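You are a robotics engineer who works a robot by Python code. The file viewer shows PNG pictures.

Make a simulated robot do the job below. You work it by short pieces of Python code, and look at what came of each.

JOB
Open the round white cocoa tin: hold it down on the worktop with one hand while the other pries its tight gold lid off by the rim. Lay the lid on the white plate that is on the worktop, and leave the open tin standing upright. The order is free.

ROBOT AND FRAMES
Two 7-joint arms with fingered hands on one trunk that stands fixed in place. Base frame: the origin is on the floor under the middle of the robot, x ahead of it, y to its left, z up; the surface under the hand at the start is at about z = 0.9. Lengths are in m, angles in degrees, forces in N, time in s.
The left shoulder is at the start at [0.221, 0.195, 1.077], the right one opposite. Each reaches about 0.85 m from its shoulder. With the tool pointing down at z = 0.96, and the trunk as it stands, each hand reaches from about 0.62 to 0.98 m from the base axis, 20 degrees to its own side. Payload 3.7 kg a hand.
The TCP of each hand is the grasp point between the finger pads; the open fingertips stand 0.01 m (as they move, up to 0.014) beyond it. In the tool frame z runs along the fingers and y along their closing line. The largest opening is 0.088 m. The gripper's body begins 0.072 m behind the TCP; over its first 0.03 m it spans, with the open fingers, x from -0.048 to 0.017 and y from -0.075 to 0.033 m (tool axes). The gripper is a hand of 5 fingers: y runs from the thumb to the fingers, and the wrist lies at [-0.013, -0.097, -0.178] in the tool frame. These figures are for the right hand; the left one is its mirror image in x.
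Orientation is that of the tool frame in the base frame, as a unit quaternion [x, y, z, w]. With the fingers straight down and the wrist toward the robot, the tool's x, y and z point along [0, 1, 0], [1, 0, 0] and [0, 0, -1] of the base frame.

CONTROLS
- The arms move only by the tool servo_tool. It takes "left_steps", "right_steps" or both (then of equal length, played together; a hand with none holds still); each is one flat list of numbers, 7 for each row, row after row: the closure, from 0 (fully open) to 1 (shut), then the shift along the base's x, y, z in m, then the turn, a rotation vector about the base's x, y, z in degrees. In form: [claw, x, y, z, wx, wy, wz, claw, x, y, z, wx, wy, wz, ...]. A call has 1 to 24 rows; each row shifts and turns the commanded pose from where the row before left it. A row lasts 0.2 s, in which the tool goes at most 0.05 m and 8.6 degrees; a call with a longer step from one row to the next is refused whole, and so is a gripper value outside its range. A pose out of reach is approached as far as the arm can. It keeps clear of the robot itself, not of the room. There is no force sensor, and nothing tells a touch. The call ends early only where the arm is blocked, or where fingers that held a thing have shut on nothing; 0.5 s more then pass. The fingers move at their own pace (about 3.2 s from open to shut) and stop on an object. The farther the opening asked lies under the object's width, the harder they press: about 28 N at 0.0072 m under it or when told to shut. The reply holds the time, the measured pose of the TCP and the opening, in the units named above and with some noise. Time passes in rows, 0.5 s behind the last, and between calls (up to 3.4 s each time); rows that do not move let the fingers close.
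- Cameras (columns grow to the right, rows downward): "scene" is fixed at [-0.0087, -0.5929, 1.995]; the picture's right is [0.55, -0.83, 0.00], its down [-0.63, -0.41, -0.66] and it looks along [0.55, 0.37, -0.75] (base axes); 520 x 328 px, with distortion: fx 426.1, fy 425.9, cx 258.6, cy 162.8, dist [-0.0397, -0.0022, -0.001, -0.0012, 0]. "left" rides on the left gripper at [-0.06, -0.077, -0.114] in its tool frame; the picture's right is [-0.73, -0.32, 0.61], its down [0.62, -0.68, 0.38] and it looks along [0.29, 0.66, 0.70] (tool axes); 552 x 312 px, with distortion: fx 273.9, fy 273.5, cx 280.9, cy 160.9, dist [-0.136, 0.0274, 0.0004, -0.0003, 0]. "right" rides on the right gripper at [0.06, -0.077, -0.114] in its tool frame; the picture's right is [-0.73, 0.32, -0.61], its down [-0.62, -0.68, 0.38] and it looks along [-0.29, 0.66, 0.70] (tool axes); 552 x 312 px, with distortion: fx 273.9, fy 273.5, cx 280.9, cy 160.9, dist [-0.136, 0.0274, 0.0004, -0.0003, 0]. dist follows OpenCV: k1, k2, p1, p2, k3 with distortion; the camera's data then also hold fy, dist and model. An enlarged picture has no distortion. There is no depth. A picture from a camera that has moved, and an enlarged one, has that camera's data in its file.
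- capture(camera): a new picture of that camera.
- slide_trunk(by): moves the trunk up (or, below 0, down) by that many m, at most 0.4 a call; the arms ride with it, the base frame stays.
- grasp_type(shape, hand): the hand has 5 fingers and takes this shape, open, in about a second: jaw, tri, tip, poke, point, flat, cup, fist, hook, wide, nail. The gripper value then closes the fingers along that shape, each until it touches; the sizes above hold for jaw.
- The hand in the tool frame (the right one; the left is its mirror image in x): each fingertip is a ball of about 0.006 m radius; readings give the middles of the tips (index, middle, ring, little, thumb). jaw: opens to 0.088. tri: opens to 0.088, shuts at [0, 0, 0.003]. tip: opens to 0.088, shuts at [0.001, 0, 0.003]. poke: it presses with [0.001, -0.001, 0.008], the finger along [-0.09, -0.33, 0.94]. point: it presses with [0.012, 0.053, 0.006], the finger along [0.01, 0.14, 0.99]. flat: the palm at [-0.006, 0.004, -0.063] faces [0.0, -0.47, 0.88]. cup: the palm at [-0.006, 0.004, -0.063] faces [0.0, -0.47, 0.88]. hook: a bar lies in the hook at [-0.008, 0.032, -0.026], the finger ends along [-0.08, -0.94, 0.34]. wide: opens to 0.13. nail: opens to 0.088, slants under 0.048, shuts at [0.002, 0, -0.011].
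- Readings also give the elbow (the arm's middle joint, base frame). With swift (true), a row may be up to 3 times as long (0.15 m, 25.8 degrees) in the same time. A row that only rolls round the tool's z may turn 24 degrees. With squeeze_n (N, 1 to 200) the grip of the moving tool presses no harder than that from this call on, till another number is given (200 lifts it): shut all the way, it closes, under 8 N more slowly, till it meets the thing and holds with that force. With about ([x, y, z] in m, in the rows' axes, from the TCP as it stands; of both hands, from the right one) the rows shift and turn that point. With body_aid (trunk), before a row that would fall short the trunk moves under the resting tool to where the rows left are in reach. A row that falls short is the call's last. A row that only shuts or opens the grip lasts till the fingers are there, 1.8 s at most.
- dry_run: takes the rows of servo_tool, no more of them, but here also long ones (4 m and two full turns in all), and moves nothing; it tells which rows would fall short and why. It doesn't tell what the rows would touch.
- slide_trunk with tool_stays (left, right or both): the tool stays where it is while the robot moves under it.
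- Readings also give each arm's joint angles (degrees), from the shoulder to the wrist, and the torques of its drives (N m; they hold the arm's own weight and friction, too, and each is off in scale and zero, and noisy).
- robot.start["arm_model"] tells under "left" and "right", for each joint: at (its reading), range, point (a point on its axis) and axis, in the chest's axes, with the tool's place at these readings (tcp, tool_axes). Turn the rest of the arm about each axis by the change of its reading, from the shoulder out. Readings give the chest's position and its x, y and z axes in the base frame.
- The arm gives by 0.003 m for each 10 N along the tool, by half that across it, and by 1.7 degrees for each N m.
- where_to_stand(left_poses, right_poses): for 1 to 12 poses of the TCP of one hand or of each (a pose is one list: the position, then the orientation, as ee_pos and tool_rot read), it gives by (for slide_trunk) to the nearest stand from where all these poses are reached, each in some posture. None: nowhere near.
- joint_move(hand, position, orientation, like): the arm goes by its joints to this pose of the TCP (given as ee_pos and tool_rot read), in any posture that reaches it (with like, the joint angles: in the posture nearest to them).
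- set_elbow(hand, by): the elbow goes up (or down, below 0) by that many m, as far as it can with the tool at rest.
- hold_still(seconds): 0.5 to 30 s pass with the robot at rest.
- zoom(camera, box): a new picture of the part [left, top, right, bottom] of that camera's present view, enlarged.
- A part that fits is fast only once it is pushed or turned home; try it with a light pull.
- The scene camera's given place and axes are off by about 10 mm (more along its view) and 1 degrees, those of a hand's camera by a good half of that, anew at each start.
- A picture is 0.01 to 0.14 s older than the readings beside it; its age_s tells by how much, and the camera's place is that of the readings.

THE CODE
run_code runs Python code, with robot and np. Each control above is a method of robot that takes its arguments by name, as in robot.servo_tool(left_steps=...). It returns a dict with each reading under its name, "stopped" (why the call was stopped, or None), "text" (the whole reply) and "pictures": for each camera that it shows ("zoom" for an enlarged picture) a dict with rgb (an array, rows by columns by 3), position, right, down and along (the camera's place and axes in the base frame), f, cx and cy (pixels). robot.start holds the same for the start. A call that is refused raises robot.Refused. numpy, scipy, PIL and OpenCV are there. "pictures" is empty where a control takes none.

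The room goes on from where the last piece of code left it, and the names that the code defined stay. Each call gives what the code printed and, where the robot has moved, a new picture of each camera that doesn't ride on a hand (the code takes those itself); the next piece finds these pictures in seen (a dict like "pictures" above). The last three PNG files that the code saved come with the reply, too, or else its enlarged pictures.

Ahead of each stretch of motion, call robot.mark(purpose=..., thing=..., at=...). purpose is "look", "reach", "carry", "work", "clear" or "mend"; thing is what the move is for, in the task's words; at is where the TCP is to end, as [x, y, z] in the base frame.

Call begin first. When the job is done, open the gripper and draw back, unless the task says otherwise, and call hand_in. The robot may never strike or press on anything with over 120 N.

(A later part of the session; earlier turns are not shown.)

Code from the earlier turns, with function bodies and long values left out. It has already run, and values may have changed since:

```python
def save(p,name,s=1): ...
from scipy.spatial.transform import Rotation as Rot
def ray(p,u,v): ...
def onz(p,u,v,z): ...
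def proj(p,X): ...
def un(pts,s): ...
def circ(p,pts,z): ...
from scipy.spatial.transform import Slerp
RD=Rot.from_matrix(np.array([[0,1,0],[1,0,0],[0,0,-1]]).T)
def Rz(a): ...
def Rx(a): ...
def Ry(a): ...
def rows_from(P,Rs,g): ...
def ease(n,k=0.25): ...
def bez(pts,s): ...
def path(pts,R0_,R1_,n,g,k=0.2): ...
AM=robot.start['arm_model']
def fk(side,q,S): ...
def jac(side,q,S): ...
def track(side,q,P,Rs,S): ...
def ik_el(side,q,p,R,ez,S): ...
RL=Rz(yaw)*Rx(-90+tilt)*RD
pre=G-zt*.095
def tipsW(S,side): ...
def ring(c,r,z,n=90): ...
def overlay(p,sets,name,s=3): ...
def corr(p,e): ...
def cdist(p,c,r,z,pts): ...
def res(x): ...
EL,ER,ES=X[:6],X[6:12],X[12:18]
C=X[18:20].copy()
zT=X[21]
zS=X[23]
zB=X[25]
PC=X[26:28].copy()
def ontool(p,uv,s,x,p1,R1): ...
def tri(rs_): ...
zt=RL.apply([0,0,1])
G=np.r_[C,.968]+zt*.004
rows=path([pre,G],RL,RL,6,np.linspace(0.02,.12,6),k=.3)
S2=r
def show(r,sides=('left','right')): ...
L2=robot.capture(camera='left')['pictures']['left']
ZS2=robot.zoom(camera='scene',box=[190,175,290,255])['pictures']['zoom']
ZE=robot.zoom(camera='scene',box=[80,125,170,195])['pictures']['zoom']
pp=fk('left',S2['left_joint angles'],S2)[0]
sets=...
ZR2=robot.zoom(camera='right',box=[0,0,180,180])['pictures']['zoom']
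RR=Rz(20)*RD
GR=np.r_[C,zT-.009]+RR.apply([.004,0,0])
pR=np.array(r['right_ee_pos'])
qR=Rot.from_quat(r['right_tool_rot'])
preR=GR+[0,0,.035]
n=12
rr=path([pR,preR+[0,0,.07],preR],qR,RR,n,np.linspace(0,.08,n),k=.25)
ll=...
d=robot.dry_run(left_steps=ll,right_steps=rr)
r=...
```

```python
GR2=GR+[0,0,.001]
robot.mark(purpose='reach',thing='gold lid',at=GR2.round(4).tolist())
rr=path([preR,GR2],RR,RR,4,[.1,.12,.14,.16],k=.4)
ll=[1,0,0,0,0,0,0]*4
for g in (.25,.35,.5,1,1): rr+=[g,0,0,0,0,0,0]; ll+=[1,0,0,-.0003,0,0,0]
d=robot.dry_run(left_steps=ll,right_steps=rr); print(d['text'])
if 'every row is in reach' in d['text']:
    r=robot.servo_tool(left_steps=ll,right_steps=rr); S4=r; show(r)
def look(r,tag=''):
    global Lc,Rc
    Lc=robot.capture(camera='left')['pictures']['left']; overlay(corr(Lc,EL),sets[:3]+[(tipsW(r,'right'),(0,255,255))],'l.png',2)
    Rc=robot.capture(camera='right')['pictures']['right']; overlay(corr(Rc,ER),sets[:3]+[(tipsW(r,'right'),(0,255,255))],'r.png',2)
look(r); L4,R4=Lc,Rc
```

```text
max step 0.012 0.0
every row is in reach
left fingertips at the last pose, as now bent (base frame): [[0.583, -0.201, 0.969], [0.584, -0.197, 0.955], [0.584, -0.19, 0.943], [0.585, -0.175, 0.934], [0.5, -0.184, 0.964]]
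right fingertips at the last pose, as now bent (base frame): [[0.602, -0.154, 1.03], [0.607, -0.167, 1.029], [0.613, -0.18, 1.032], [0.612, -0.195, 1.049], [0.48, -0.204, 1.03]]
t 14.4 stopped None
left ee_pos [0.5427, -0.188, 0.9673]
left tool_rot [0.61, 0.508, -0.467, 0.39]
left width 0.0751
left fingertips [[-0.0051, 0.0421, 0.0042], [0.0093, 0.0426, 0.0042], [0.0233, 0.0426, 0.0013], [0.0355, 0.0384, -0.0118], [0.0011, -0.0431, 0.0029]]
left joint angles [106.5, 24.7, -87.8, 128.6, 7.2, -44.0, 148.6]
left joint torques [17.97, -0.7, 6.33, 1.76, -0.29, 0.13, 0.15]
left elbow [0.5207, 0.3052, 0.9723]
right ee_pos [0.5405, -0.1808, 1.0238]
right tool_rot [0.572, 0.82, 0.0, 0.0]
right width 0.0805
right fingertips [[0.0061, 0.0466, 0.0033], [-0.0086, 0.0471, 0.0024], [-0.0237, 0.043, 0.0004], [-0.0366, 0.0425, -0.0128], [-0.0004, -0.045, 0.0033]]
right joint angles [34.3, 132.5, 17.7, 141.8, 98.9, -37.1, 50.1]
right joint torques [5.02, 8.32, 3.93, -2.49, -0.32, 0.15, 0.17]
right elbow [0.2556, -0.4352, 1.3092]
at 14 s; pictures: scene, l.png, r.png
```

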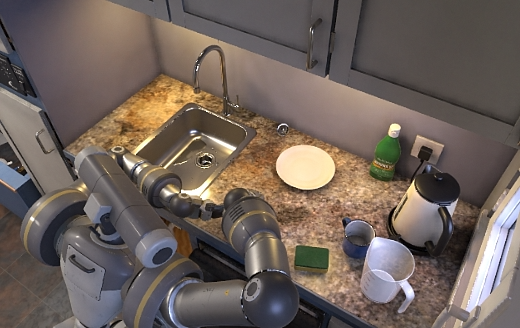

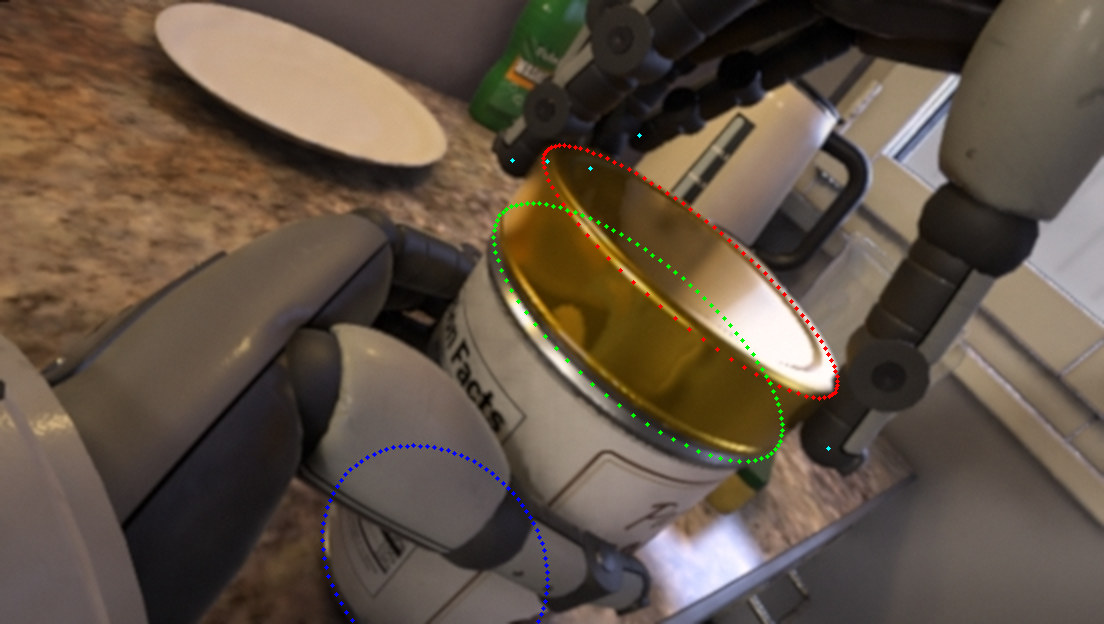

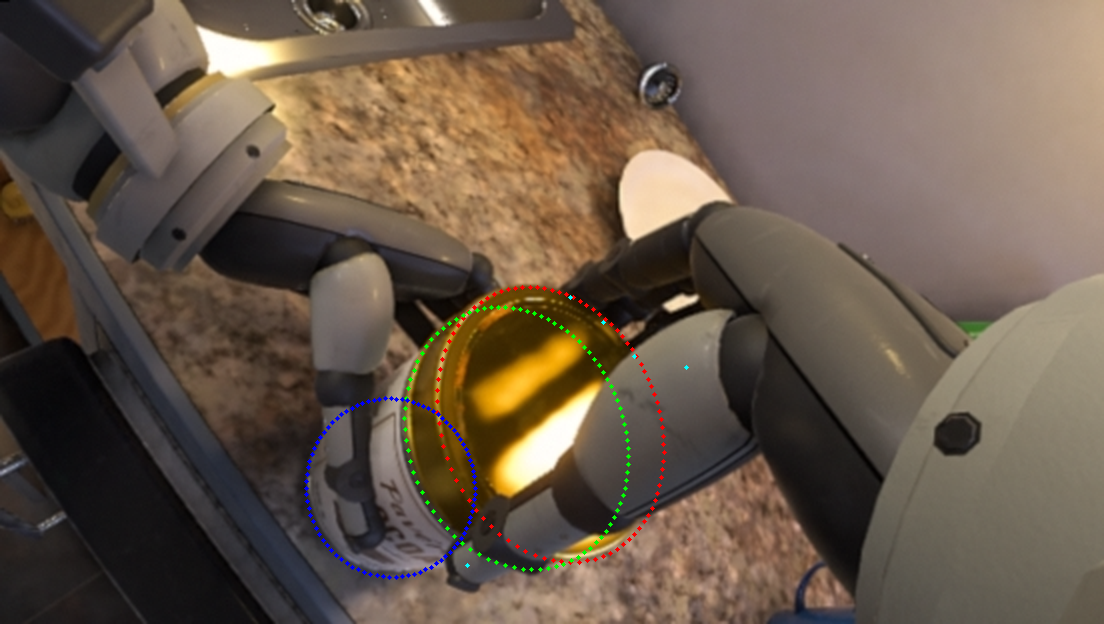

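```python
ax=RR.apply([1,0,0]); yv=RR.apply([0,1,0])
print('thumb side dz',Rot.from_rotvec(ax*4,degrees=True).apply(-yv*.08))
robot.mark(purpose='work',thing='gold lid',at=(GR2+[0,0,.007]).round(4).tolist())
piv=GR2+yv*.04
def prypose(a,h):
    Q=Rot.from_rotvec(ax*a,degrees=True); return piv+Q.apply(GR2-piv)+[0,0,h],Q*RR
n=6
PP=[prypose(4*s,.004*s) for s in np.linspace(0,1,n+1)]
rr=rows_from([p for p,_ in PP],[q for _,q in PP],1); ll=[1,0,0,-.0025/n,0,0,0]*n
r=robot.servo_tool(left_steps=ll,right_steps=rr); S5=r; show(r); cR,cQ=PP[-1]
print('cmd',cR,'rot err',(Rot.from_quat(r['right_tool_rot'])*cQ.inv()).as_rotvec(degrees=True))
look(r)
```

```text
thumb side dz [-0.07499229 -0.02729496  0.00558052]
t 15.9 stopped None
left ee_pos [0.5449, -0.1891, 0.9653]
left tool_rot [0.609, 0.508, -0.466, 0.392]
left width 0.075
left fingertips [[-0.0051, 0.0421, 0.0042], [0.0093, 0.0426, 0.0042], [0.0233, 0.0426, 0.0013], [0.0355, 0.0384, -0.0118], [0.0003, -0.0436, 0.0029]]
left joint angles [106.1, 24.5, -87.7, 128.5, 6.8, -44.1, 148.5]
left joint torques [17.02, -1.35, 3.71, 1.14, 0.39, 0.15, 0.1]
left elbow [0.5166, 0.3069, 0.9737]
right ee_pos [0.5413, -0.1815, 1.029]
right tool_rot [0.572, 0.82, -0.03, -0.02]
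right width 0.0805
right fingertips [[0.005, 0.0471, 0.0035], [-0.0098, 0.0473, 0.0035], [-0.0225, 0.0441, 0.0014], [-0.0366, 0.0425, -0.0128], [-0.0004, -0.045, 0.0033]]
right joint angles [32.1, 133.3, 20.7, 138.5, 106.8, -41.0, 44.0]
right joint torques [6.26, 8.02, 4.57, -3.05, -0.23, 0.36, 0.12]
right elbow [0.262, -0.4296, 1.3123]
cmd [ 0.54217093 -0.18078895  1.02845102] rot err [-0.12632984  0.09199539  0.20679142]
at 16 s; pictures: scene, l.png, r.png
```

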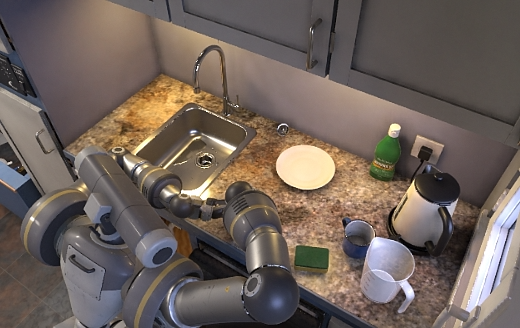

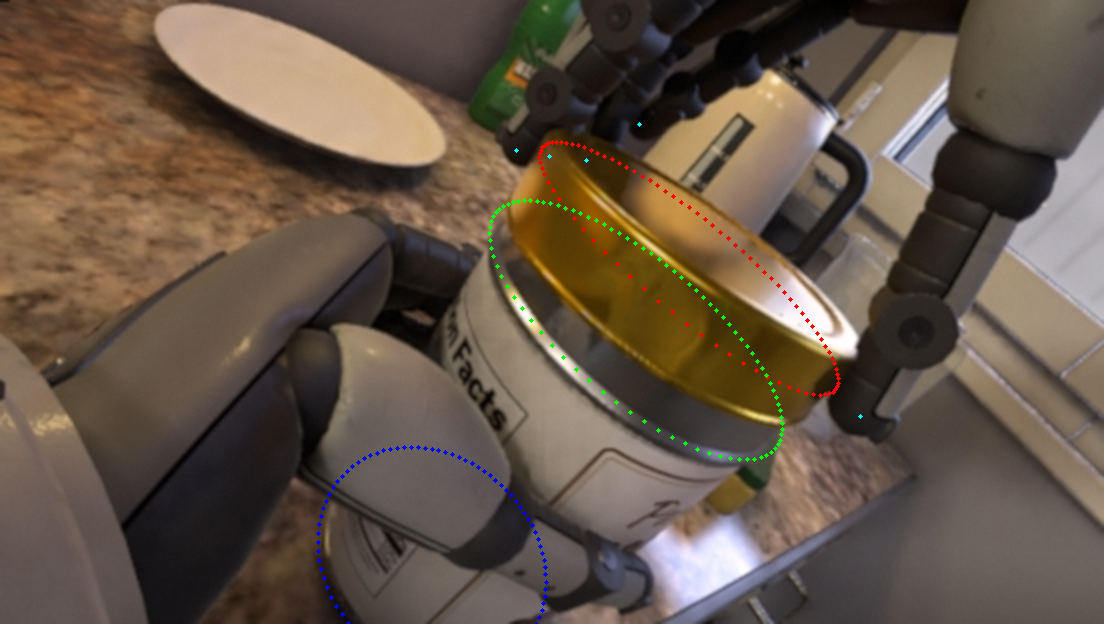

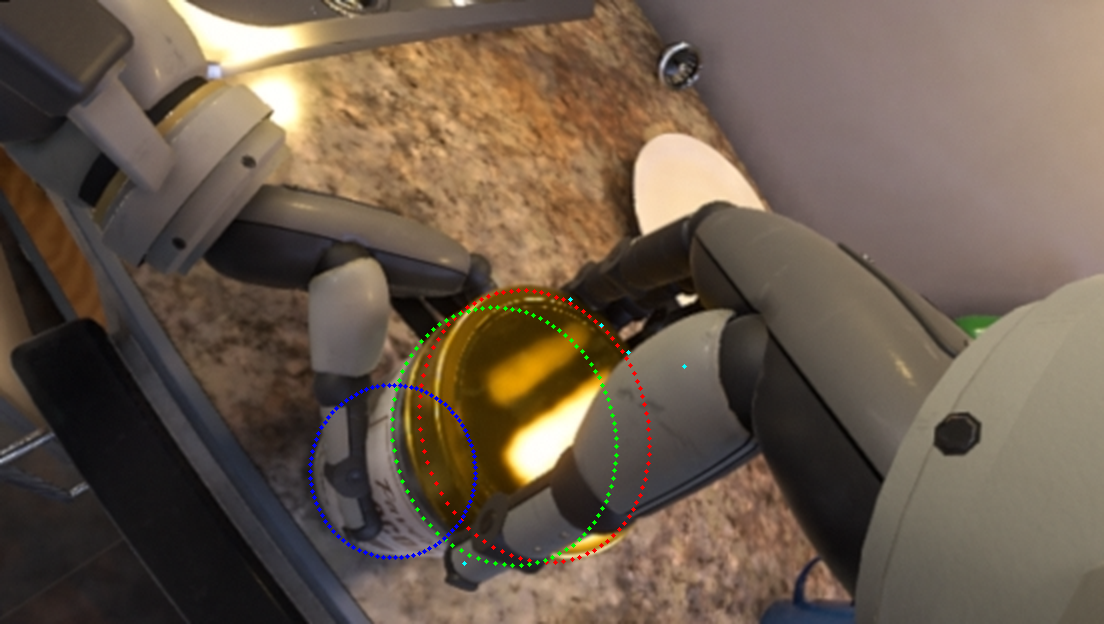

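```python
up=np.r_[GR2[:2]+[.001,0],1.056]
s=np.array([0,.1,.27,.5,.75,1.])
P=list(cR+(up-cR)*s[:,None]); Q=list(Slerp([0,1],Rot.concatenate([cQ,RR]))(s))
over=np.r_[PC+(GR2[:2]-C)+[-.003,0],.955]
s2=ease(14,.3)[1:]
P+=list(bez([up,up+[0.01,0,.04],np.r_[over[:2],1.08],over],s2)); Q+=[RR]*14
rr=rows_from(P,Q,1); a=np.array(rr).reshape(-1,7); print(a[:,1:4].round(3))
ll=[1,0,0,0,0,0,0]*5+[1,0,0,.001,0,0,0]*3+[1,0,0,0,0,0,0]*11
print(robot.dry_run(left_steps=ll,right_steps=rr)['text'])
import copy
keep=copy.deepcopy(AM['right']['range'])
for lim in (147,125):
    AM['right']['range'][1][1]=lim
    track('right',S5['right_joint angles'],P[5::2]+[over-[0,0,.035]],Q[5::2]+[RR],S5)
AM['right']['range']=keep
```

```text
[[ 0.    -0.     0.003]
 [ 0.    -0.     0.005]
 [ 0.    -0.     0.006]
 [ 0.    -0.     0.007]
 [ 0.    -0.     0.007]
 [ 0.001 -0.     0.002]
 [ 0.004 -0.     0.005]
 [ 0.012 -0.     0.006]
 [ 0.025 -0.001  0.005]
 [ 0.036 -0.001  0.002]
 [ 0.041 -0.001 -0.002]
 [ 0.044 -0.002 -0.006]
 [ 0.044 -0.002 -0.011]
 [ 0.041 -0.001 -0.015]
 [ 0.034 -0.001 -0.02 ]
 [ 0.023 -0.001 -0.023]
 [ 0.011 -0.    -0.021]
 [ 0.003 -0.    -0.015]
 [ 0.    -0.    -0.008]]
every row is in reach
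left fingertips at the last pose, as now bent (base frame): [[0.583, -0.201, 0.97], [0.584, -0.197, 0.956], [0.585, -0.191, 0.943], [0.585, -0.175, 0.934], [0.5, -0.184, 0.965]]
right fingertips at the last pose, as now bent (base frame): [[0.906, -0.172, 0.952], [0.911, -0.186, 0.952], [0.912, -0.199, 0.954], [0.915, -0.212, 0.968], [0.821, -0.208, 0.952]]
[ 0.543 -0.181  1.056] [ 36. 132.  21. 138. 108. -42.  44.] elb [ 0.244 -0.437  1.308] wr [ 0.456 -0.226  1.234] 0.0
[ 0.548 -0.181  1.063] [ 36. 132.  22. 137. 109. -43.  42.] elb [ 0.246 -0.436  1.308] wr [ 0.462 -0.226  1.241] 0.0
[ 0.586 -0.182  1.074] [ 29. 134.  25. 129. 112. -42.  38.] elb [ 0.272 -0.426  1.314] wr [ 0.499 -0.227  1.251] 0.0
[ 0.663 -0.185  1.073] [ 16. 138.  30. 114. 115. -41.  30.] elb [ 0.33  -0.405  1.314] wr [ 0.576 -0.23   1.251] 0.0
[ 0.751 -0.188  1.057] [  1. 144.  36.  96. 119. -40.  20.] elb [ 0.398 -0.379  1.292] wr [ 0.664 -0.233  1.235] 0.0
[ 0.825 -0.191  1.022] [-16. 147.  44.  78. 119. -42.  12.] elb [ 0.459 -0.359  1.244] wr [ 0.739 -0.236  1.199] 0.0
[ 0.86  -0.192  0.978] [-28. 147.  56.  70. 111. -44.  11.] elb [ 0.49  -0.356  1.191] wr [ 0.773 -0.237  1.155] 0.0
[ 0.863 -0.192  0.955] [-31. 147.  56.  69. 109. -42.  12.] elb [ 0.495 -0.356  1.179] wr [ 0.776 -0.237  1.133] 0.0
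[ 0.863 -0.192  0.92 ] [-34. 147.  55.  70. 107. -39.  13.] elb [ 0.5   -0.356  1.165] wr [ 0.776 -0.237  1.098] 0.0
[ 0.543 -0.181  1.056] [ 31. 125.  29. 138. 103. -49.  47.] elb [ 0.26  -0.46   1.279] wr [ 0.456 -0.226  1.234] 0.0
[ 0.548 -0.181  1.063] [ 30. 125.  30. 137. 105. -50.  45.] elb [ 0.263 -0.459  1.278] wr [ 0.462 -0.226  1.241] 0.0
[ 0.586 -0.182  1.074] [ 21. 125.  38. 129. 104. -53.  42.] elb [ 0.295 -0.458  1.272] wr [ 0.499 -0.227  1.251] 0.0
[ 0.663 -0.185  1.073] [ -3. 125.  58. 114.  99. -59.  37.] elb [ 0.364 -0.454  1.234] wr [ 0.576 -0.23   1.251] 0.1
[ 0.751 -0.188  1.057] [-35. 125.  90. 101.  86. -68.  29.] elb [ 0.423 -0.451  1.149] wr [ 0.645 -0.251  1.226] 13.7
[ 0.825 -0.191  1.022] [-42. 125.  90.  95.  83. -59.  24.] elb [ 0.43  -0.451  1.124] wr [ 0.68  -0.277  1.178] 43.6
[ 0.86  -0.192  0.978] [-48. 125.  90.  93.  80. -53.  22.] elb [ 0.434 -0.451  1.103] wr [ 0.694 -0.287  1.134] 59.5
[ 0.863 -0.192  0.955] [-50. 125.  90.  92.  79. -51.  22.] elb [ 0.435 -0.451  1.094] wr [ 0.696 -0.288  1.113] 60.9
[ 0.863 -0.192  0.92 ] [-54. 125.  90.  93.  76. -48.  23.] elb [ 0.435 -0.451  1.08 ] wr [ 0.697 -0.287  1.083] 60.6
at 16 s; pictures: scene
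```

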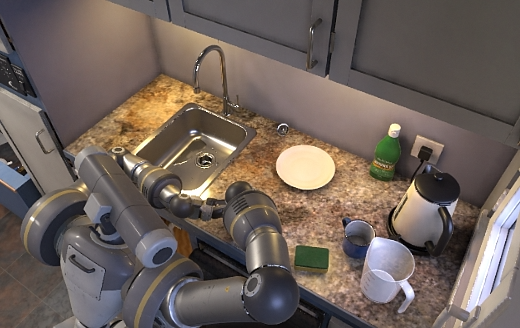

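```python
RP=Rz(35)*RD
P=list(cR+(up-cR)*s[:,None]); Q=list(Slerp([0,1],Rot.concatenate([cQ,RR]))(s))
over=np.array([.862,-.197,.945])+RP.apply([.004,0,0])
P+=list(bez([up,up+[0.01,0,.04],np.r_[over[:2],1.06],over],s2)); Q+=list(Slerp([0,1],Rot.concatenate([RR,RP]))(np.clip(s2,0,1)))
rr=rows_from(P,Q,1)
d=robot.dry_run(left_steps=ll,right_steps=rr); print(d['text'])
if 'every row is in reach' in d['text']:
    robot.mark(purpose='carry',thing='gold lid',at=[round(over[0],4),round(over[1],4),.921])
    r=robot.servo_tool(left_steps=ll,right_steps=rr); S6=r; show(r); print(r['chest position'])
    sets=[(ring(PC,.0996,.92),(255,0,0)),(ring(C,.0402,zS),(0,255,0)),(ring(C,.0398,zB),(0,0,255))]
    look(r); R6=Rc
    ZL6=robot.zoom(camera='left',box=[65,0,235,95])['pictures']['zoom']; overlay(corr(ZL6,EL),[(tipsW(r,'right'),(0,255,255))],'zl.png',3)
```

```text
every row is in reach
left fingertips at the last pose, as now bent (base frame): [[0.583, -0.201, 0.97], [0.584, -0.197, 0.956], [0.585, -0.191, 0.943], [0.585, -0.175, 0.934], [0.5, -0.184, 0.965]]
right fingertips at the last pose, as now bent (base frame): [[0.896, -0.163, 0.942], [0.904, -0.175, 0.942], [0.908, -0.188, 0.944], [0.915, -0.2, 0.958], [0.823, -0.22, 0.942]]
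t 20.0 stopped None
left ee_pos [0.5425, -0.1882, 0.9661]
left tool_rot [0.609, 0.509, -0.466, 0.39]
left width 0.0744
left fingertips [[-0.0056, 0.0411, 0.0039], [0.0095, 0.0414, 0.0036], [0.0234, 0.0414, 0.0021], [0.0355, 0.0384, -0.0118], [0.0011, -0.043, 0.0026]]
left joint angles [106.4, 24.5, -87.6, 128.7, 7.4, -44.4, 148.4]
left joint torques [19.73, -1.49, 7.49, 1.74, -0.51, 0.02, 0.27]
left elbow [0.5183, 0.3055, 0.974]
right ee_pos [0.8613, -0.1938, 0.9462]
right tool_rot [0.462, 0.887, -0.002, -0.001]
right width 0.0804
right fingertips [[0.005, 0.0471, 0.0035], [-0.0091, 0.0467, 0.0026], [-0.0225, 0.0441, 0.0014], [-0.0366, 0.0425, -0.0128], [-0.0004, -0.045, 0.0033]]
right joint angles [-34.2, 146.5, 58.4, 64.2, 123.6, -44.3, -15.6]
right joint torques [19.59, 2.94, 6.71, -1.28, 0.11, 0.46, 0.22]
right elbow [0.4992, -0.3605, 1.1659]
[0.204, -0.0008, 1.0894]
at 20 s; pictures: scene, l.png, r.png, zl.png
```

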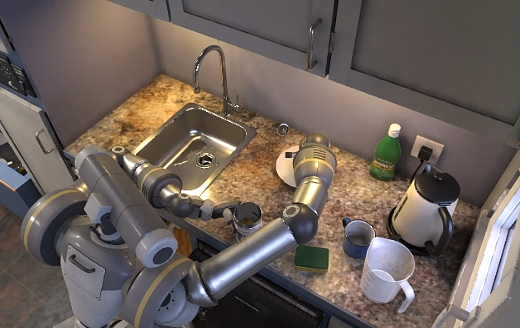

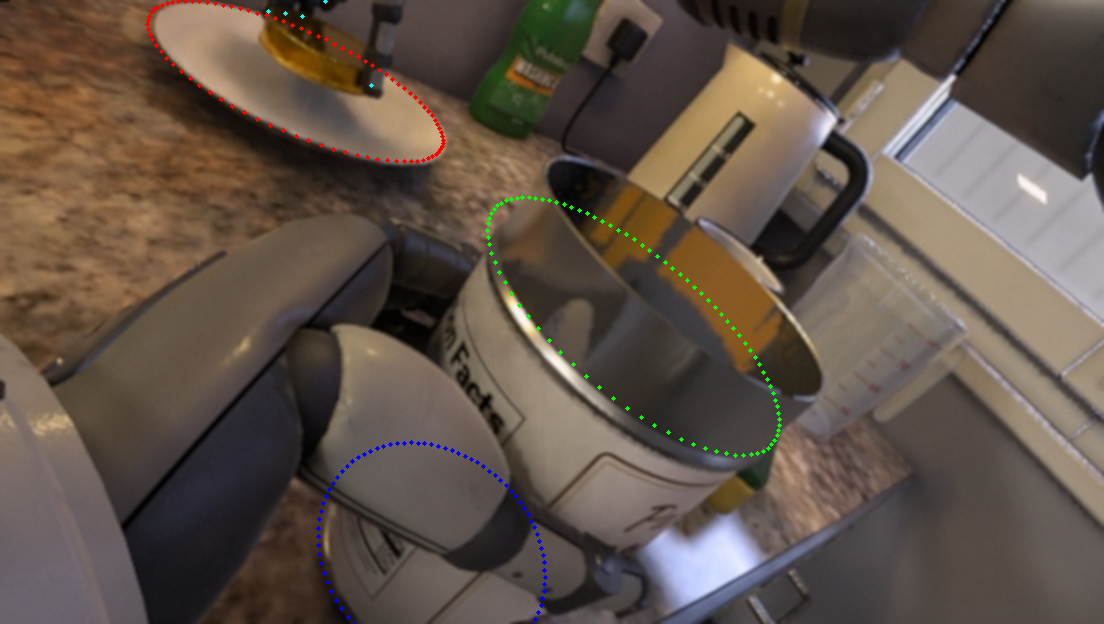

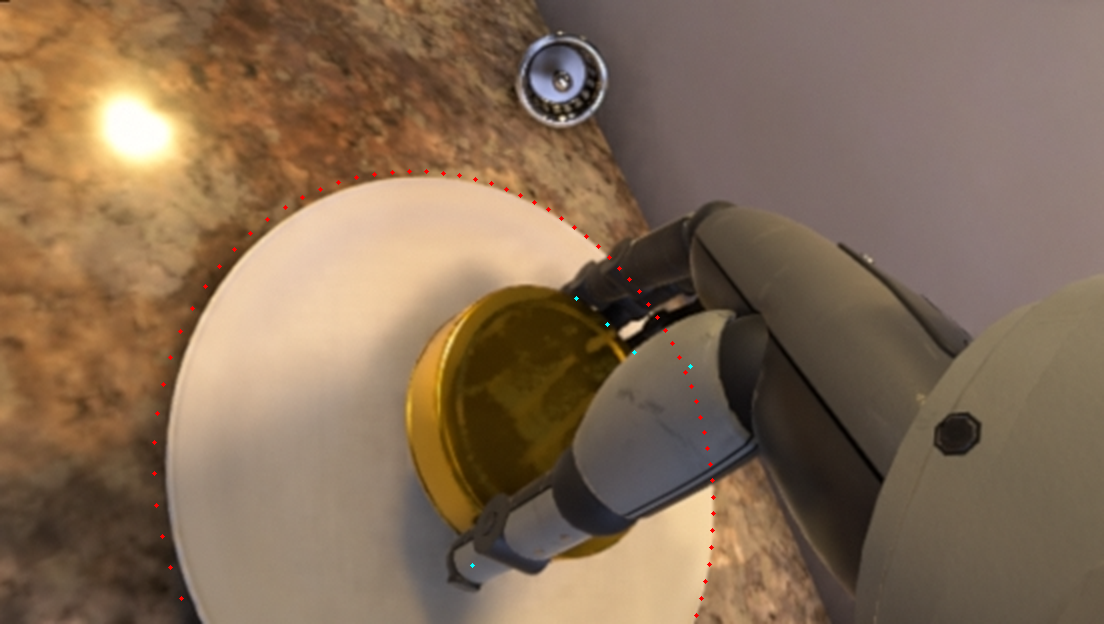

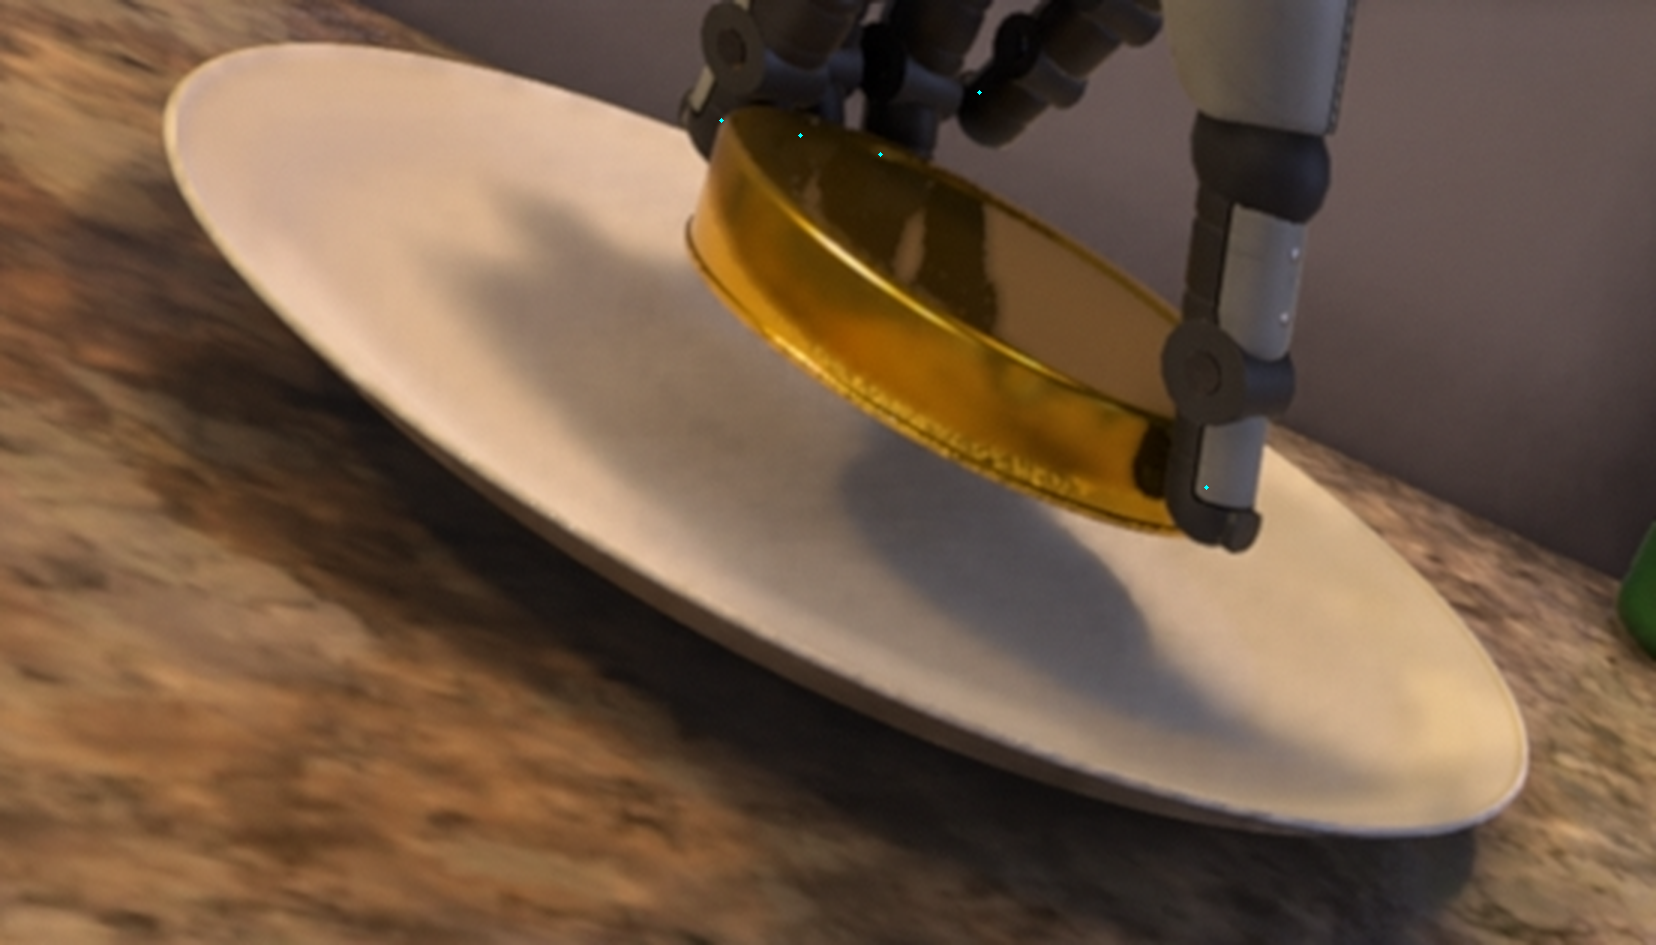

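```python
p6=un([(200,620),(175,550),(167,470),(180,380),(220,285),(280,222),(350,187),(420,176),(490,186),(560,220),(605,257),(714,520),(706,590)],2)
for z in (.914,.917,.92): print(z,circ(corr(R6,ER),p6,z))
dz=.9190-over[2]
rr=[]
for f in (.25,.3,.22,.15,.08): rr+=[1,.002*f,0,dz*f,0,0,0]
d=robot.dry_run(right_steps=rr); print(d['text'])
if 'every row is in reach' in d['text']:
    r=robot.servo_tool(right_steps=rr); S7=r; show(r,['right'])
    R7=robot.capture(camera='right')['pictures']['right']; save(R7,'r.png',2)
    ZL7=robot.zoom(camera='left',box=[65,0,235,95])['pictures']['zoom']; save(ZL7,'zl.png',3)
```

```text
0.914 (array([ 0.8728, -0.1978,  0.1026]), np.float64(0.00047))
0.917 (array([ 0.8707, -0.1977,  0.1006]), np.float64(0.00046))
0.92 (array([ 0.8685, -0.1976,  0.0986]), np.float64(0.00045))
every row is in reach
right fingertips at the last pose, as now bent (base frame): [[0.898, -0.163, 0.916], [0.906, -0.175, 0.916], [0.91, -0.188, 0.918], [0.917, -0.2, 0.932], [0.825, -0.22, 0.916]]
t 21.2 stopped None
right ee_pos [0.8612, -0.1946, 0.9202]
right tool_rot [0.463, 0.886, -0.002, -0.001]
right width 0.0804
right fingertips [[0.005, 0.0471, 0.0035], [-0.0091, 0.0467, 0.0026], [-0.0225, 0.0441, 0.0014], [-0.0366, 0.0425, -0.0128], [-0.0004, -0.045, 0.0033]]
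right joint angles [-36.5, 146.4, 58.0, 64.6, 122.9, -41.7, -15.8]
right joint torques [19.42, 2.24, 6.57, -1.08, 0.07, 0.55, 0.15]
right elbow [0.5013, -0.3587, 1.1489]
at 21 s; pictures: scene, r.png, zl.png
```

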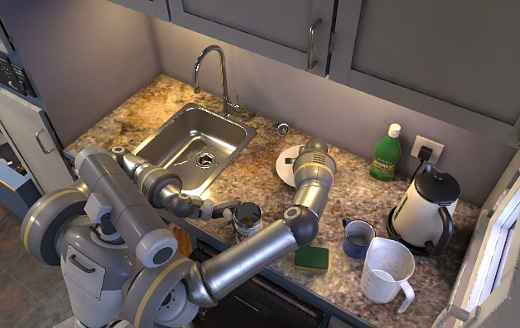

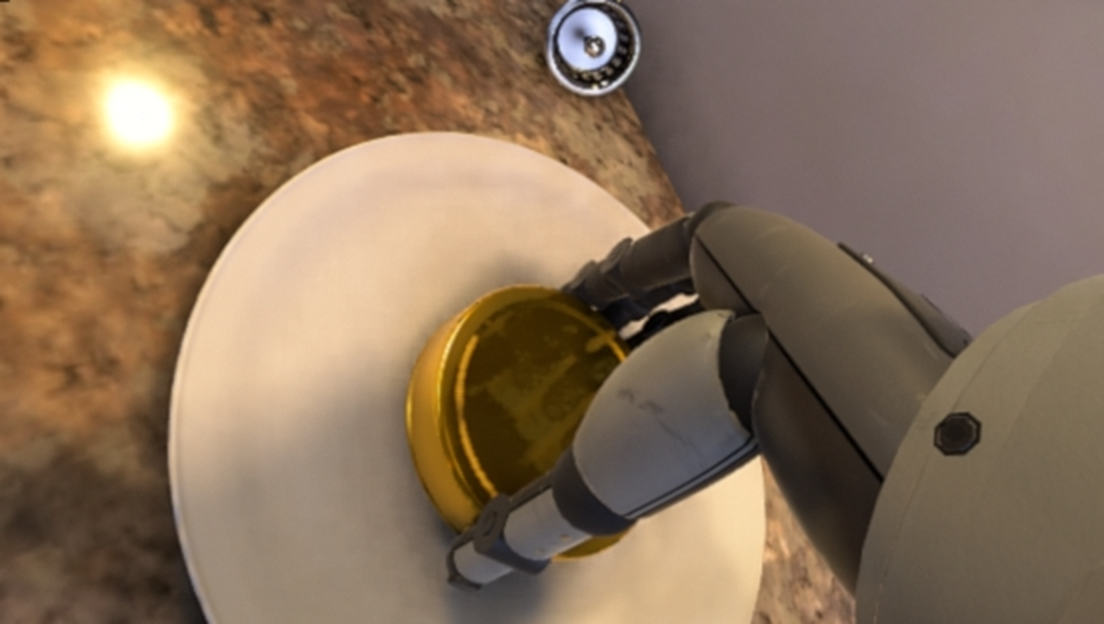

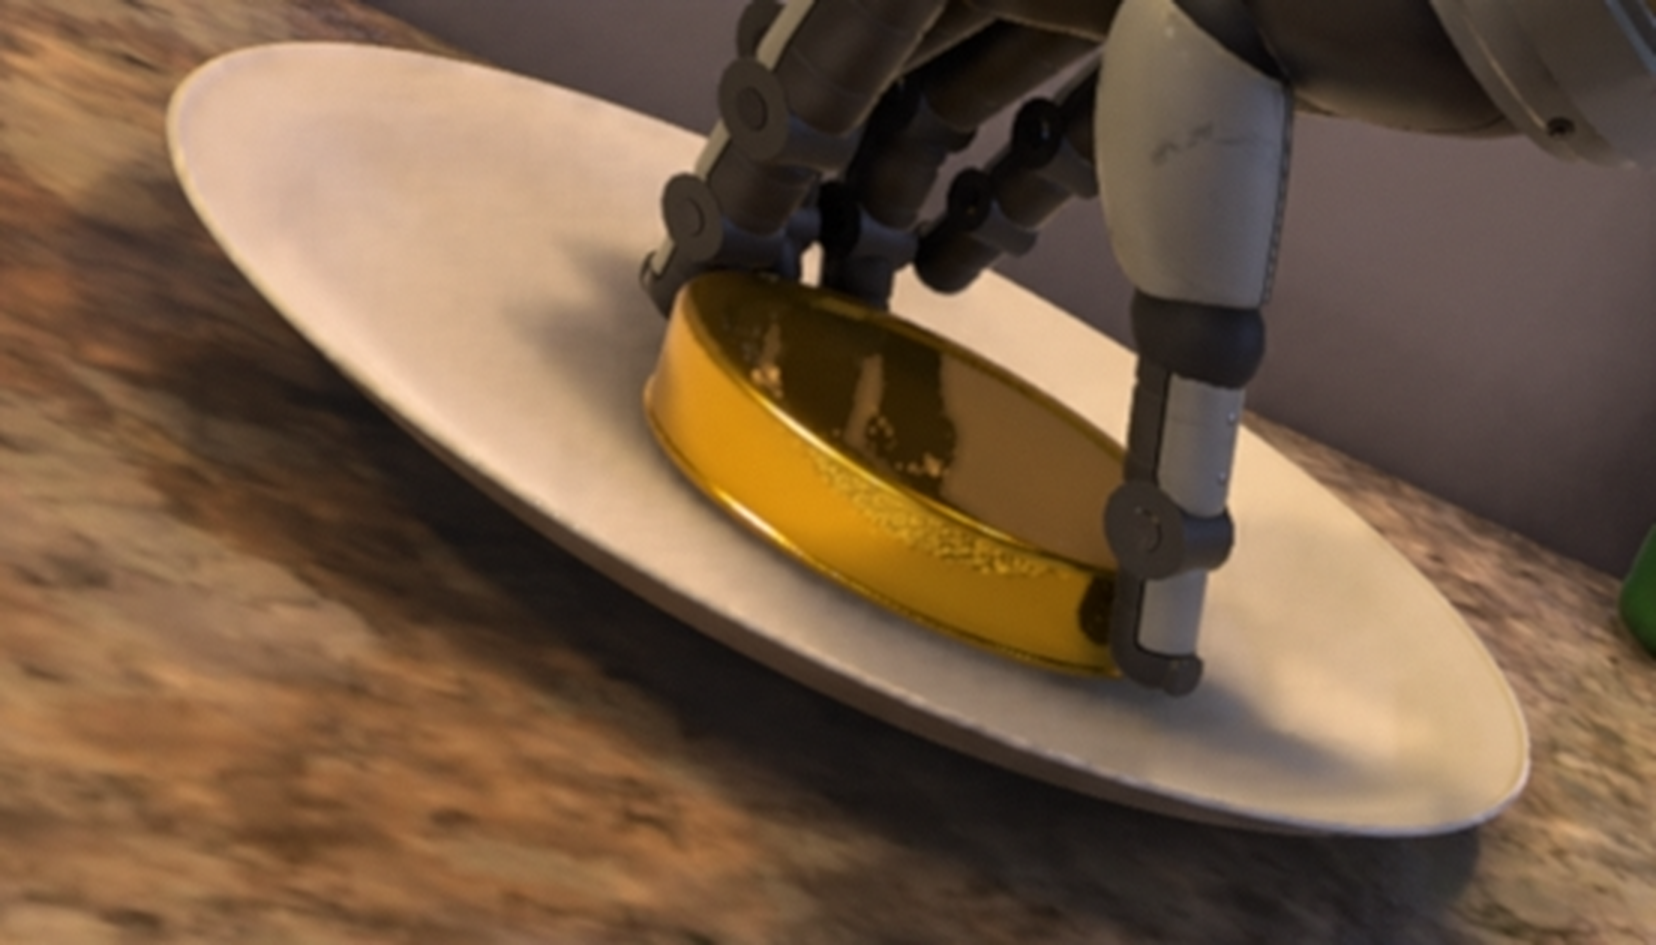

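```python
r=robot.servo_tool(right_steps=[1,0,0,-.002,0,0,0,1,0,0,-.0013,0,0,0]); S8=r; show(r,['right'])
ZL8=robot.zoom(camera='left',box=[65,0,235,95])['pictures']['zoom']; save(ZL8,'zl.png',3)
```

```text
t 22.0 stopped None
right ee_pos [0.8612, -0.1927, 0.918]
right tool_rot [0.463, 0.886, -0.002, 0.0]
right width 0.0805
right fingertips [[0.005, 0.0471, 0.0035], [-0.0091, 0.0467, 0.0026], [-0.0225, 0.0441, 0.0014], [-0.0366, 0.0425, -0.0128], [-0.0004, -0.045, 0.0033]]
right joint angles [-36.8, 146.5, 58.0, 64.5, 122.7, -41.4, -15.7]
right joint torques [15.94, 3.65, 5.29, -0.71, 0.27, -0.12, 0.14]
right elbow [0.5018, -0.3585, 1.1521]
at 22 s; pictures: scene, zl.png
```

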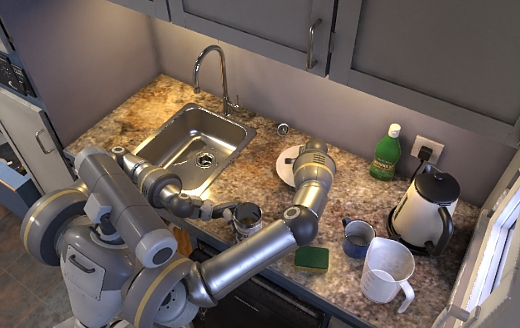

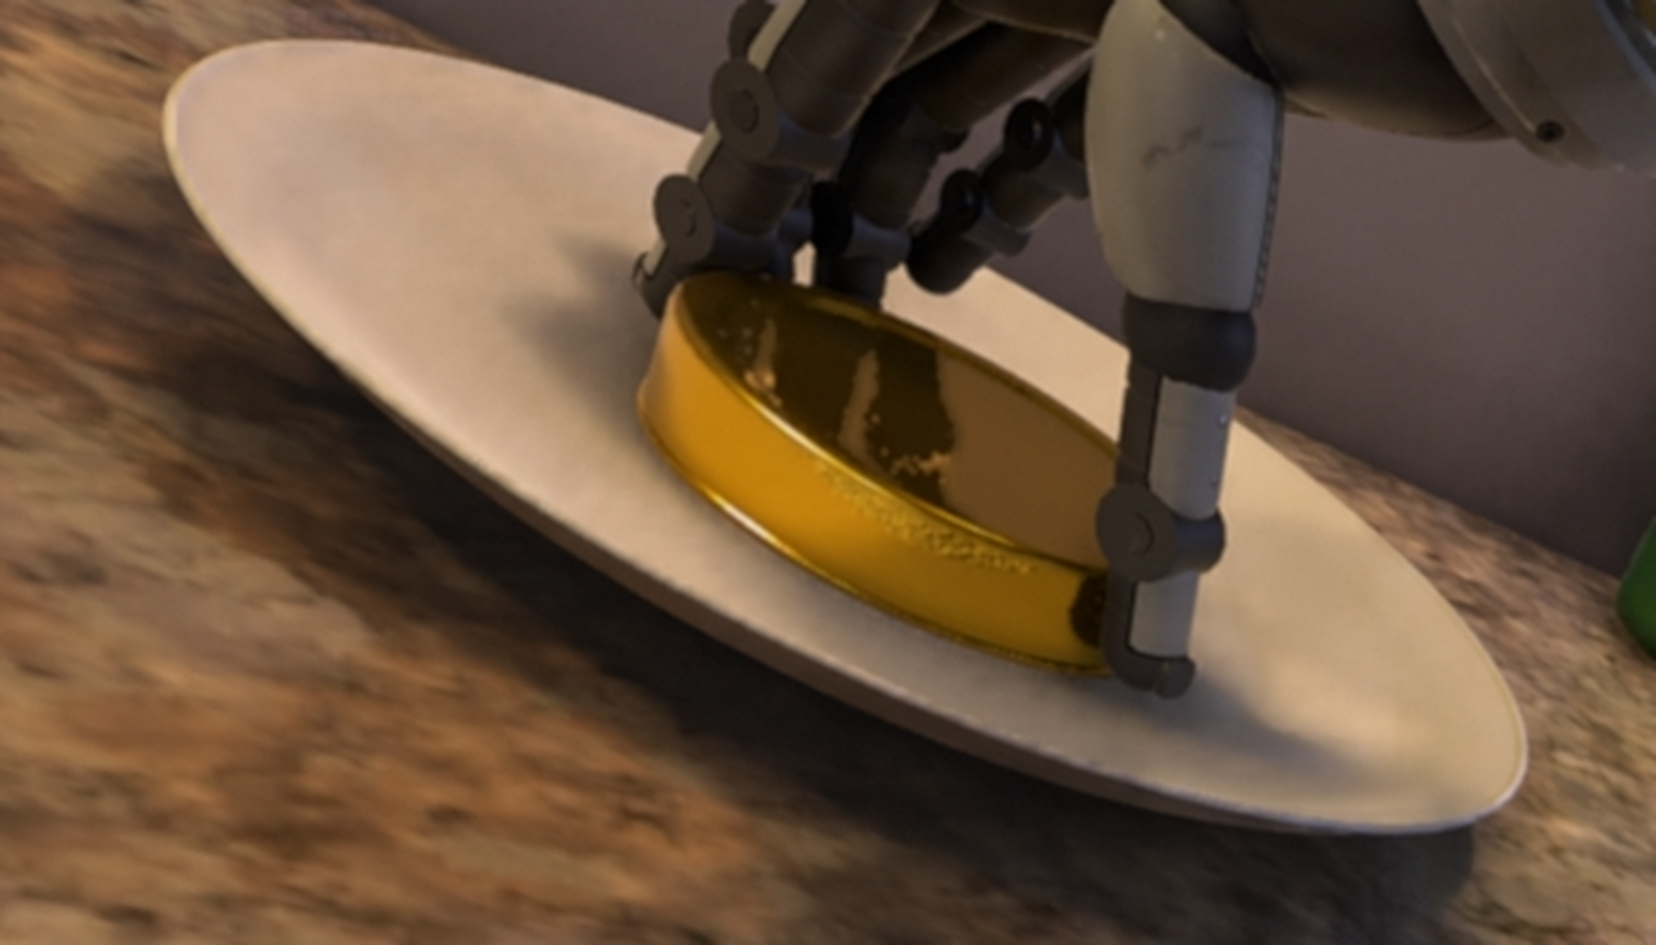

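```python
pR=np.array(S8['right_ee_pos']); endR=pR+[-.08,-.03,.14]
pL=np.array(S8['left_ee_pos']); endL=pL-zt*.10+[0,0,.04]
robot.mark(purpose='clear',thing='gold lid and cocoa tin',at=endR.round(4).tolist())
r=robot.servo_tool(left_steps=[1,0,0,.0005,0,0,0,.04,0,0,0,0,0,0],right_steps=[1,0,0,.002,0,0,0,.17,0,0,0,0,0,0]); show(r)
if r['left_width']>.11 and r['right_width']>.095:
    n=9
    rr=path([pR,pR+[0,0,.09],endR],RP,RP,n,.17,k=.35)
    ll=path([pL,pL-zt*.07,endL],RL,RL,n,.04,k=.35)
    d=robot.dry_run(left_steps=ll,right_steps=rr); print(d['text'])
    if 'every row is in reach' in d['text']:
        r=robot.servo_tool(left_steps=ll,right_steps=rr); S9=r; show(r)
        look(r)
        ZW9=robot.zoom(camera='scene',box=[180,110,440,320])['pictures']['zoom']; save(ZW9,'zw.png',3)
```

```text
t 23.9 stopped None
left ee_pos [0.5425, -0.1879, 0.9675]
left tool_rot [0.609, 0.509, -0.467, 0.391]
left width 0.1253
left fingertips [[-0.0055, 0.0683, -0.0098], [0.0097, 0.068, -0.0096], [0.0226, 0.0681, -0.0118], [0.038, 0.0638, -0.0299], [-0.0004, -0.0701, -0.0124]]
left joint angles [106.4, 24.5, -87.5, 128.8, 7.4, -44.5, 148.4]
left joint torques [19.54, -1.63, 7.66, 1.24, -0.65, 0.25, 0.31]
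left elbow [0.5186, 0.3057, 0.9737]
right ee_pos [0.8611, -0.1926, 0.9177]
right tool_rot [0.463, 0.886, -0.002, -0.001]
right width 0.1081
right fingertips [[0.0055, 0.0594, -0.0039], [-0.0099, 0.0607, -0.003], [-0.0235, 0.0606, -0.005], [-0.0356, 0.055, -0.0205], [0.0003, -0.0594, -0.0043]]
right joint angles [-36.7, 146.4, 58.0, 64.5, 122.8, -41.6, -15.7]
right joint torques [19.19, 3.19, 6.76, -1.49, 0.21, 0.46, 0.1]
right elbow [0.5018, -0.3585, 1.1521]
max step 0.0263 0.0
max step 0.019 0.0
every row is in reach
left fingertips at the last pose, as now bent (base frame): [[0.628, -0.097, 1.04], [0.629, -0.094, 1.025], [0.63, -0.088, 1.013], [0.629, -0.066, 1.003], [0.493, -0.07, 1.035]]
right fingertips at the last pose, as now bent (base frame): [[0.827, -0.186, 1.062], [0.837, -0.198, 1.061], [0.844, -0.209, 1.063], [0.848, -0.222, 1.079], [0.733, -0.258, 1.062]]
t 26.2 stopped None
left ee_pos [0.5604, -0.0918, 1.0313]
left tool_rot [0.608, 0.51, -0.467, 0.39]
left width 0.1241
left fingertips [[-0.0055, 0.0683, -0.0098], [0.0097, 0.068, -0.0096], [0.0243, 0.0691, -0.0128], [0.038, 0.0638, -0.0299], [0.0006, -0.0689, -0.011]]
left joint angles [119.1, 44.0, -85.6, 137.0, 24.1, -34.0, 145.8]
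left joint torques [19.0, -0.89, 8.02, 0.26, -0.47, 0.2, 0.16]
left elbow [0.4803, 0.404, 1.0516]
right ee_pos [0.783, -0.2257, 1.0583]
right tool_rot [0.463, 0.886, -0.003, 0.0]
right width 0.1082
right fingertips [[0.0055, 0.0594, -0.0039], [-0.0099, 0.0607, -0.003], [-0.0235, 0.0606, -0.005], [-0.0356, 0.055, -0.0205], [0.0003, -0.0594, -0.0043]]
right joint angles [-15.8, 134.8, 56.7, 81.6, 120.9, -53.8, -7.7]
right joint torques [16.31, 5.29, 7.12, -1.31, 0.12, 0.5, 0.22]
right elbow [0.4283, -0.4138, 1.219]
at 26 s; pictures: scene, l.png, r.png, zw.png
```

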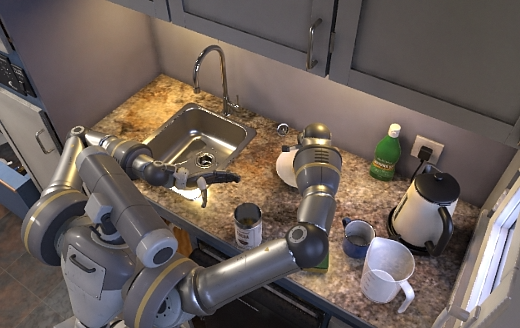

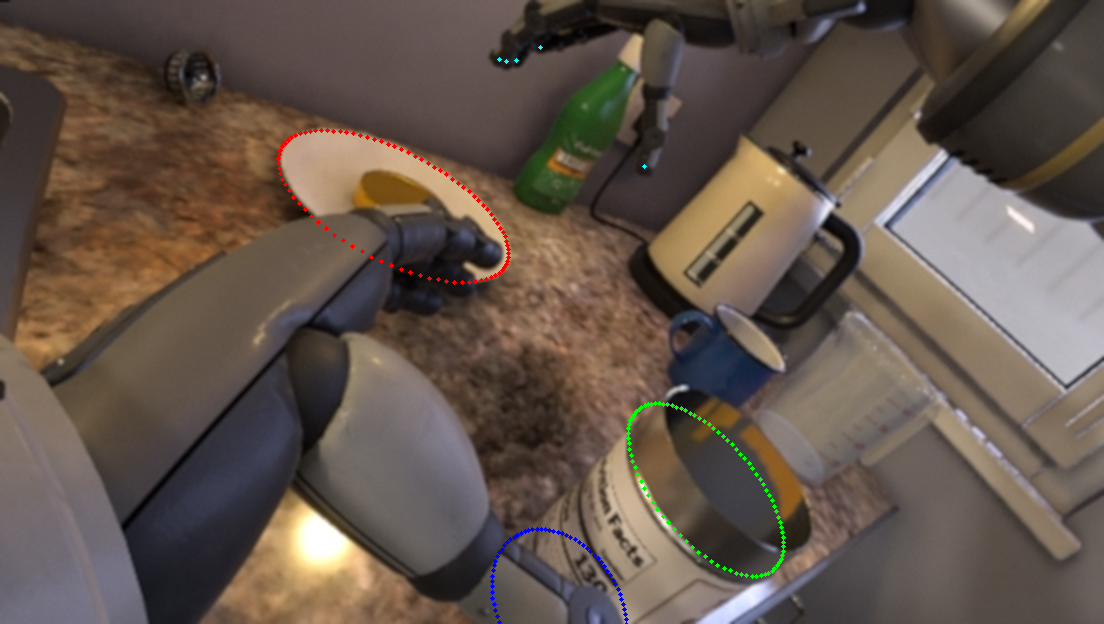

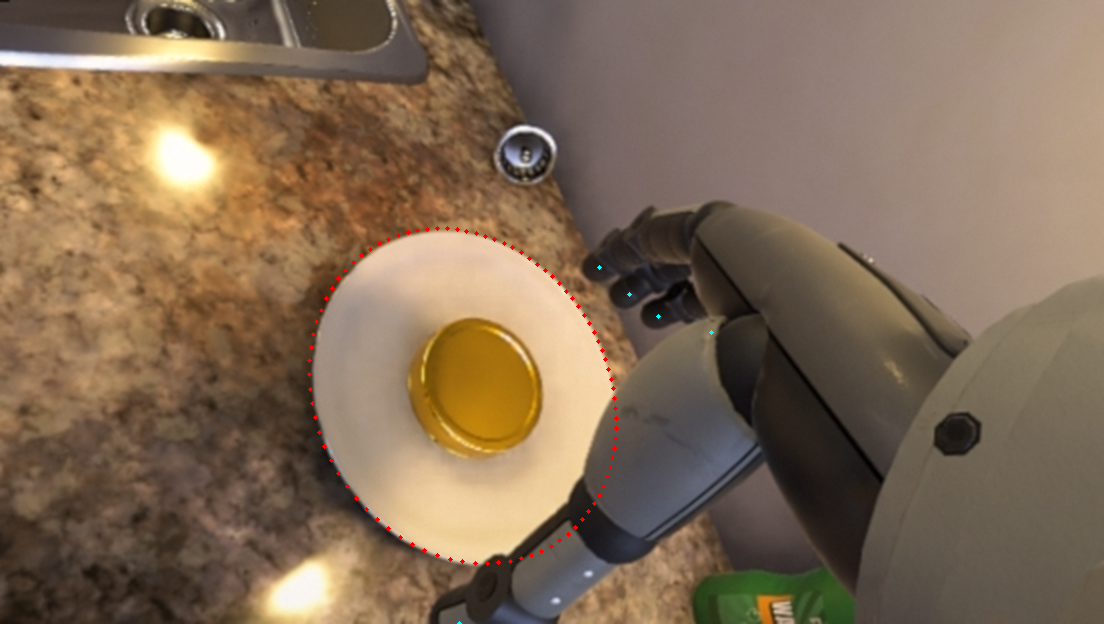

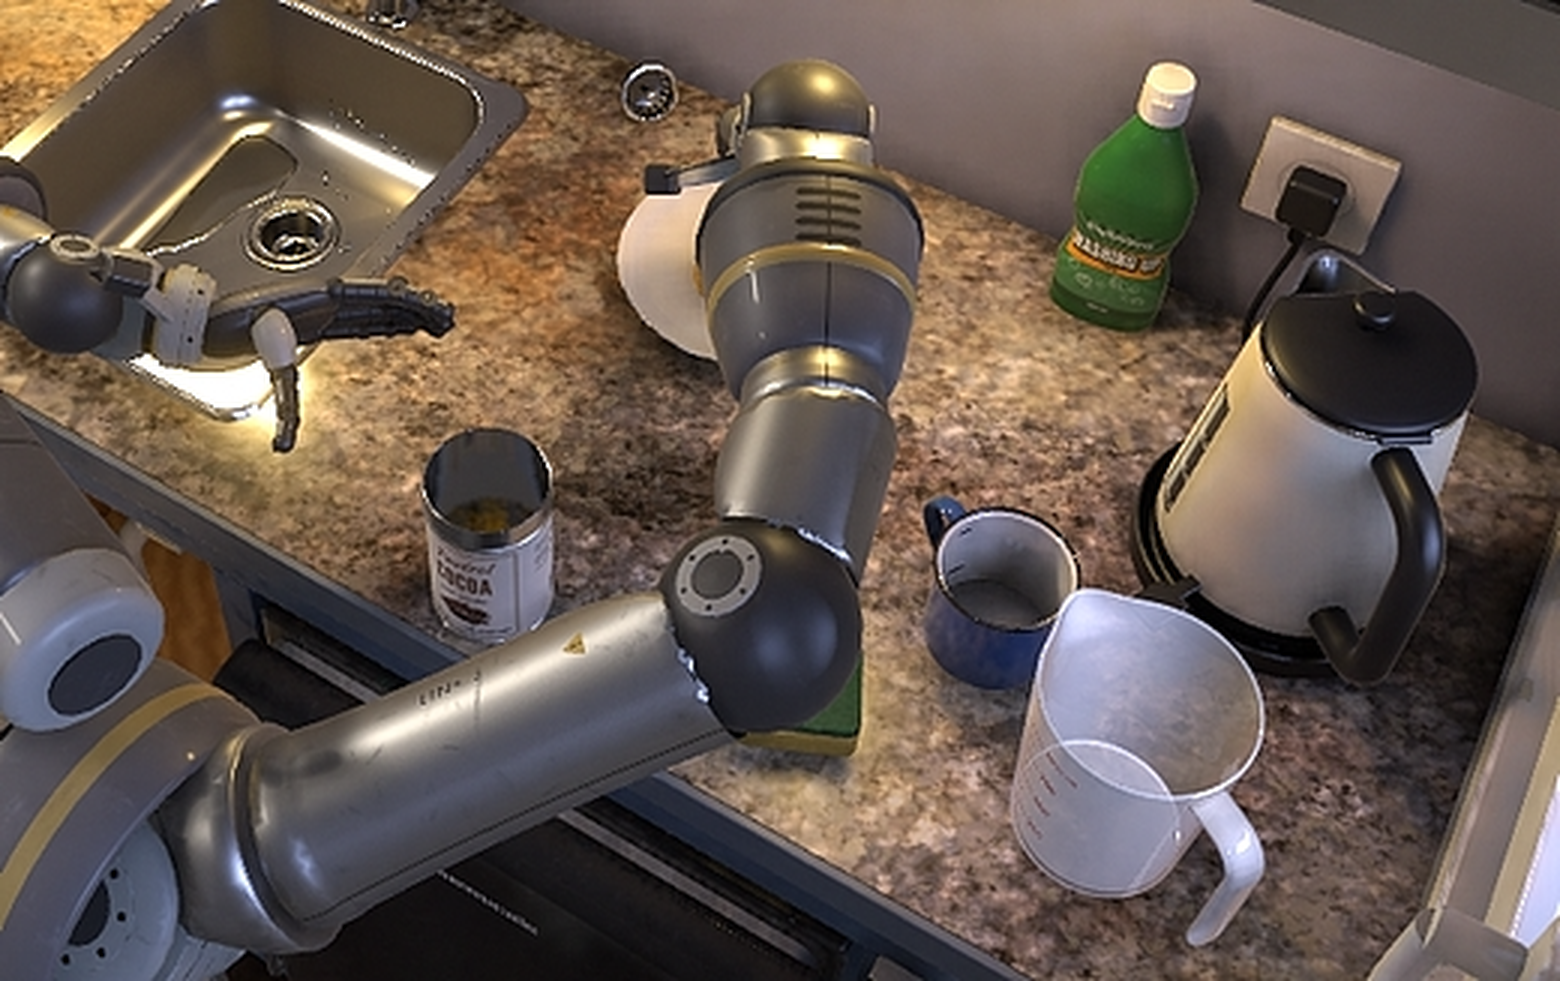

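Request:
hand_in()

```text
Handed in.
```

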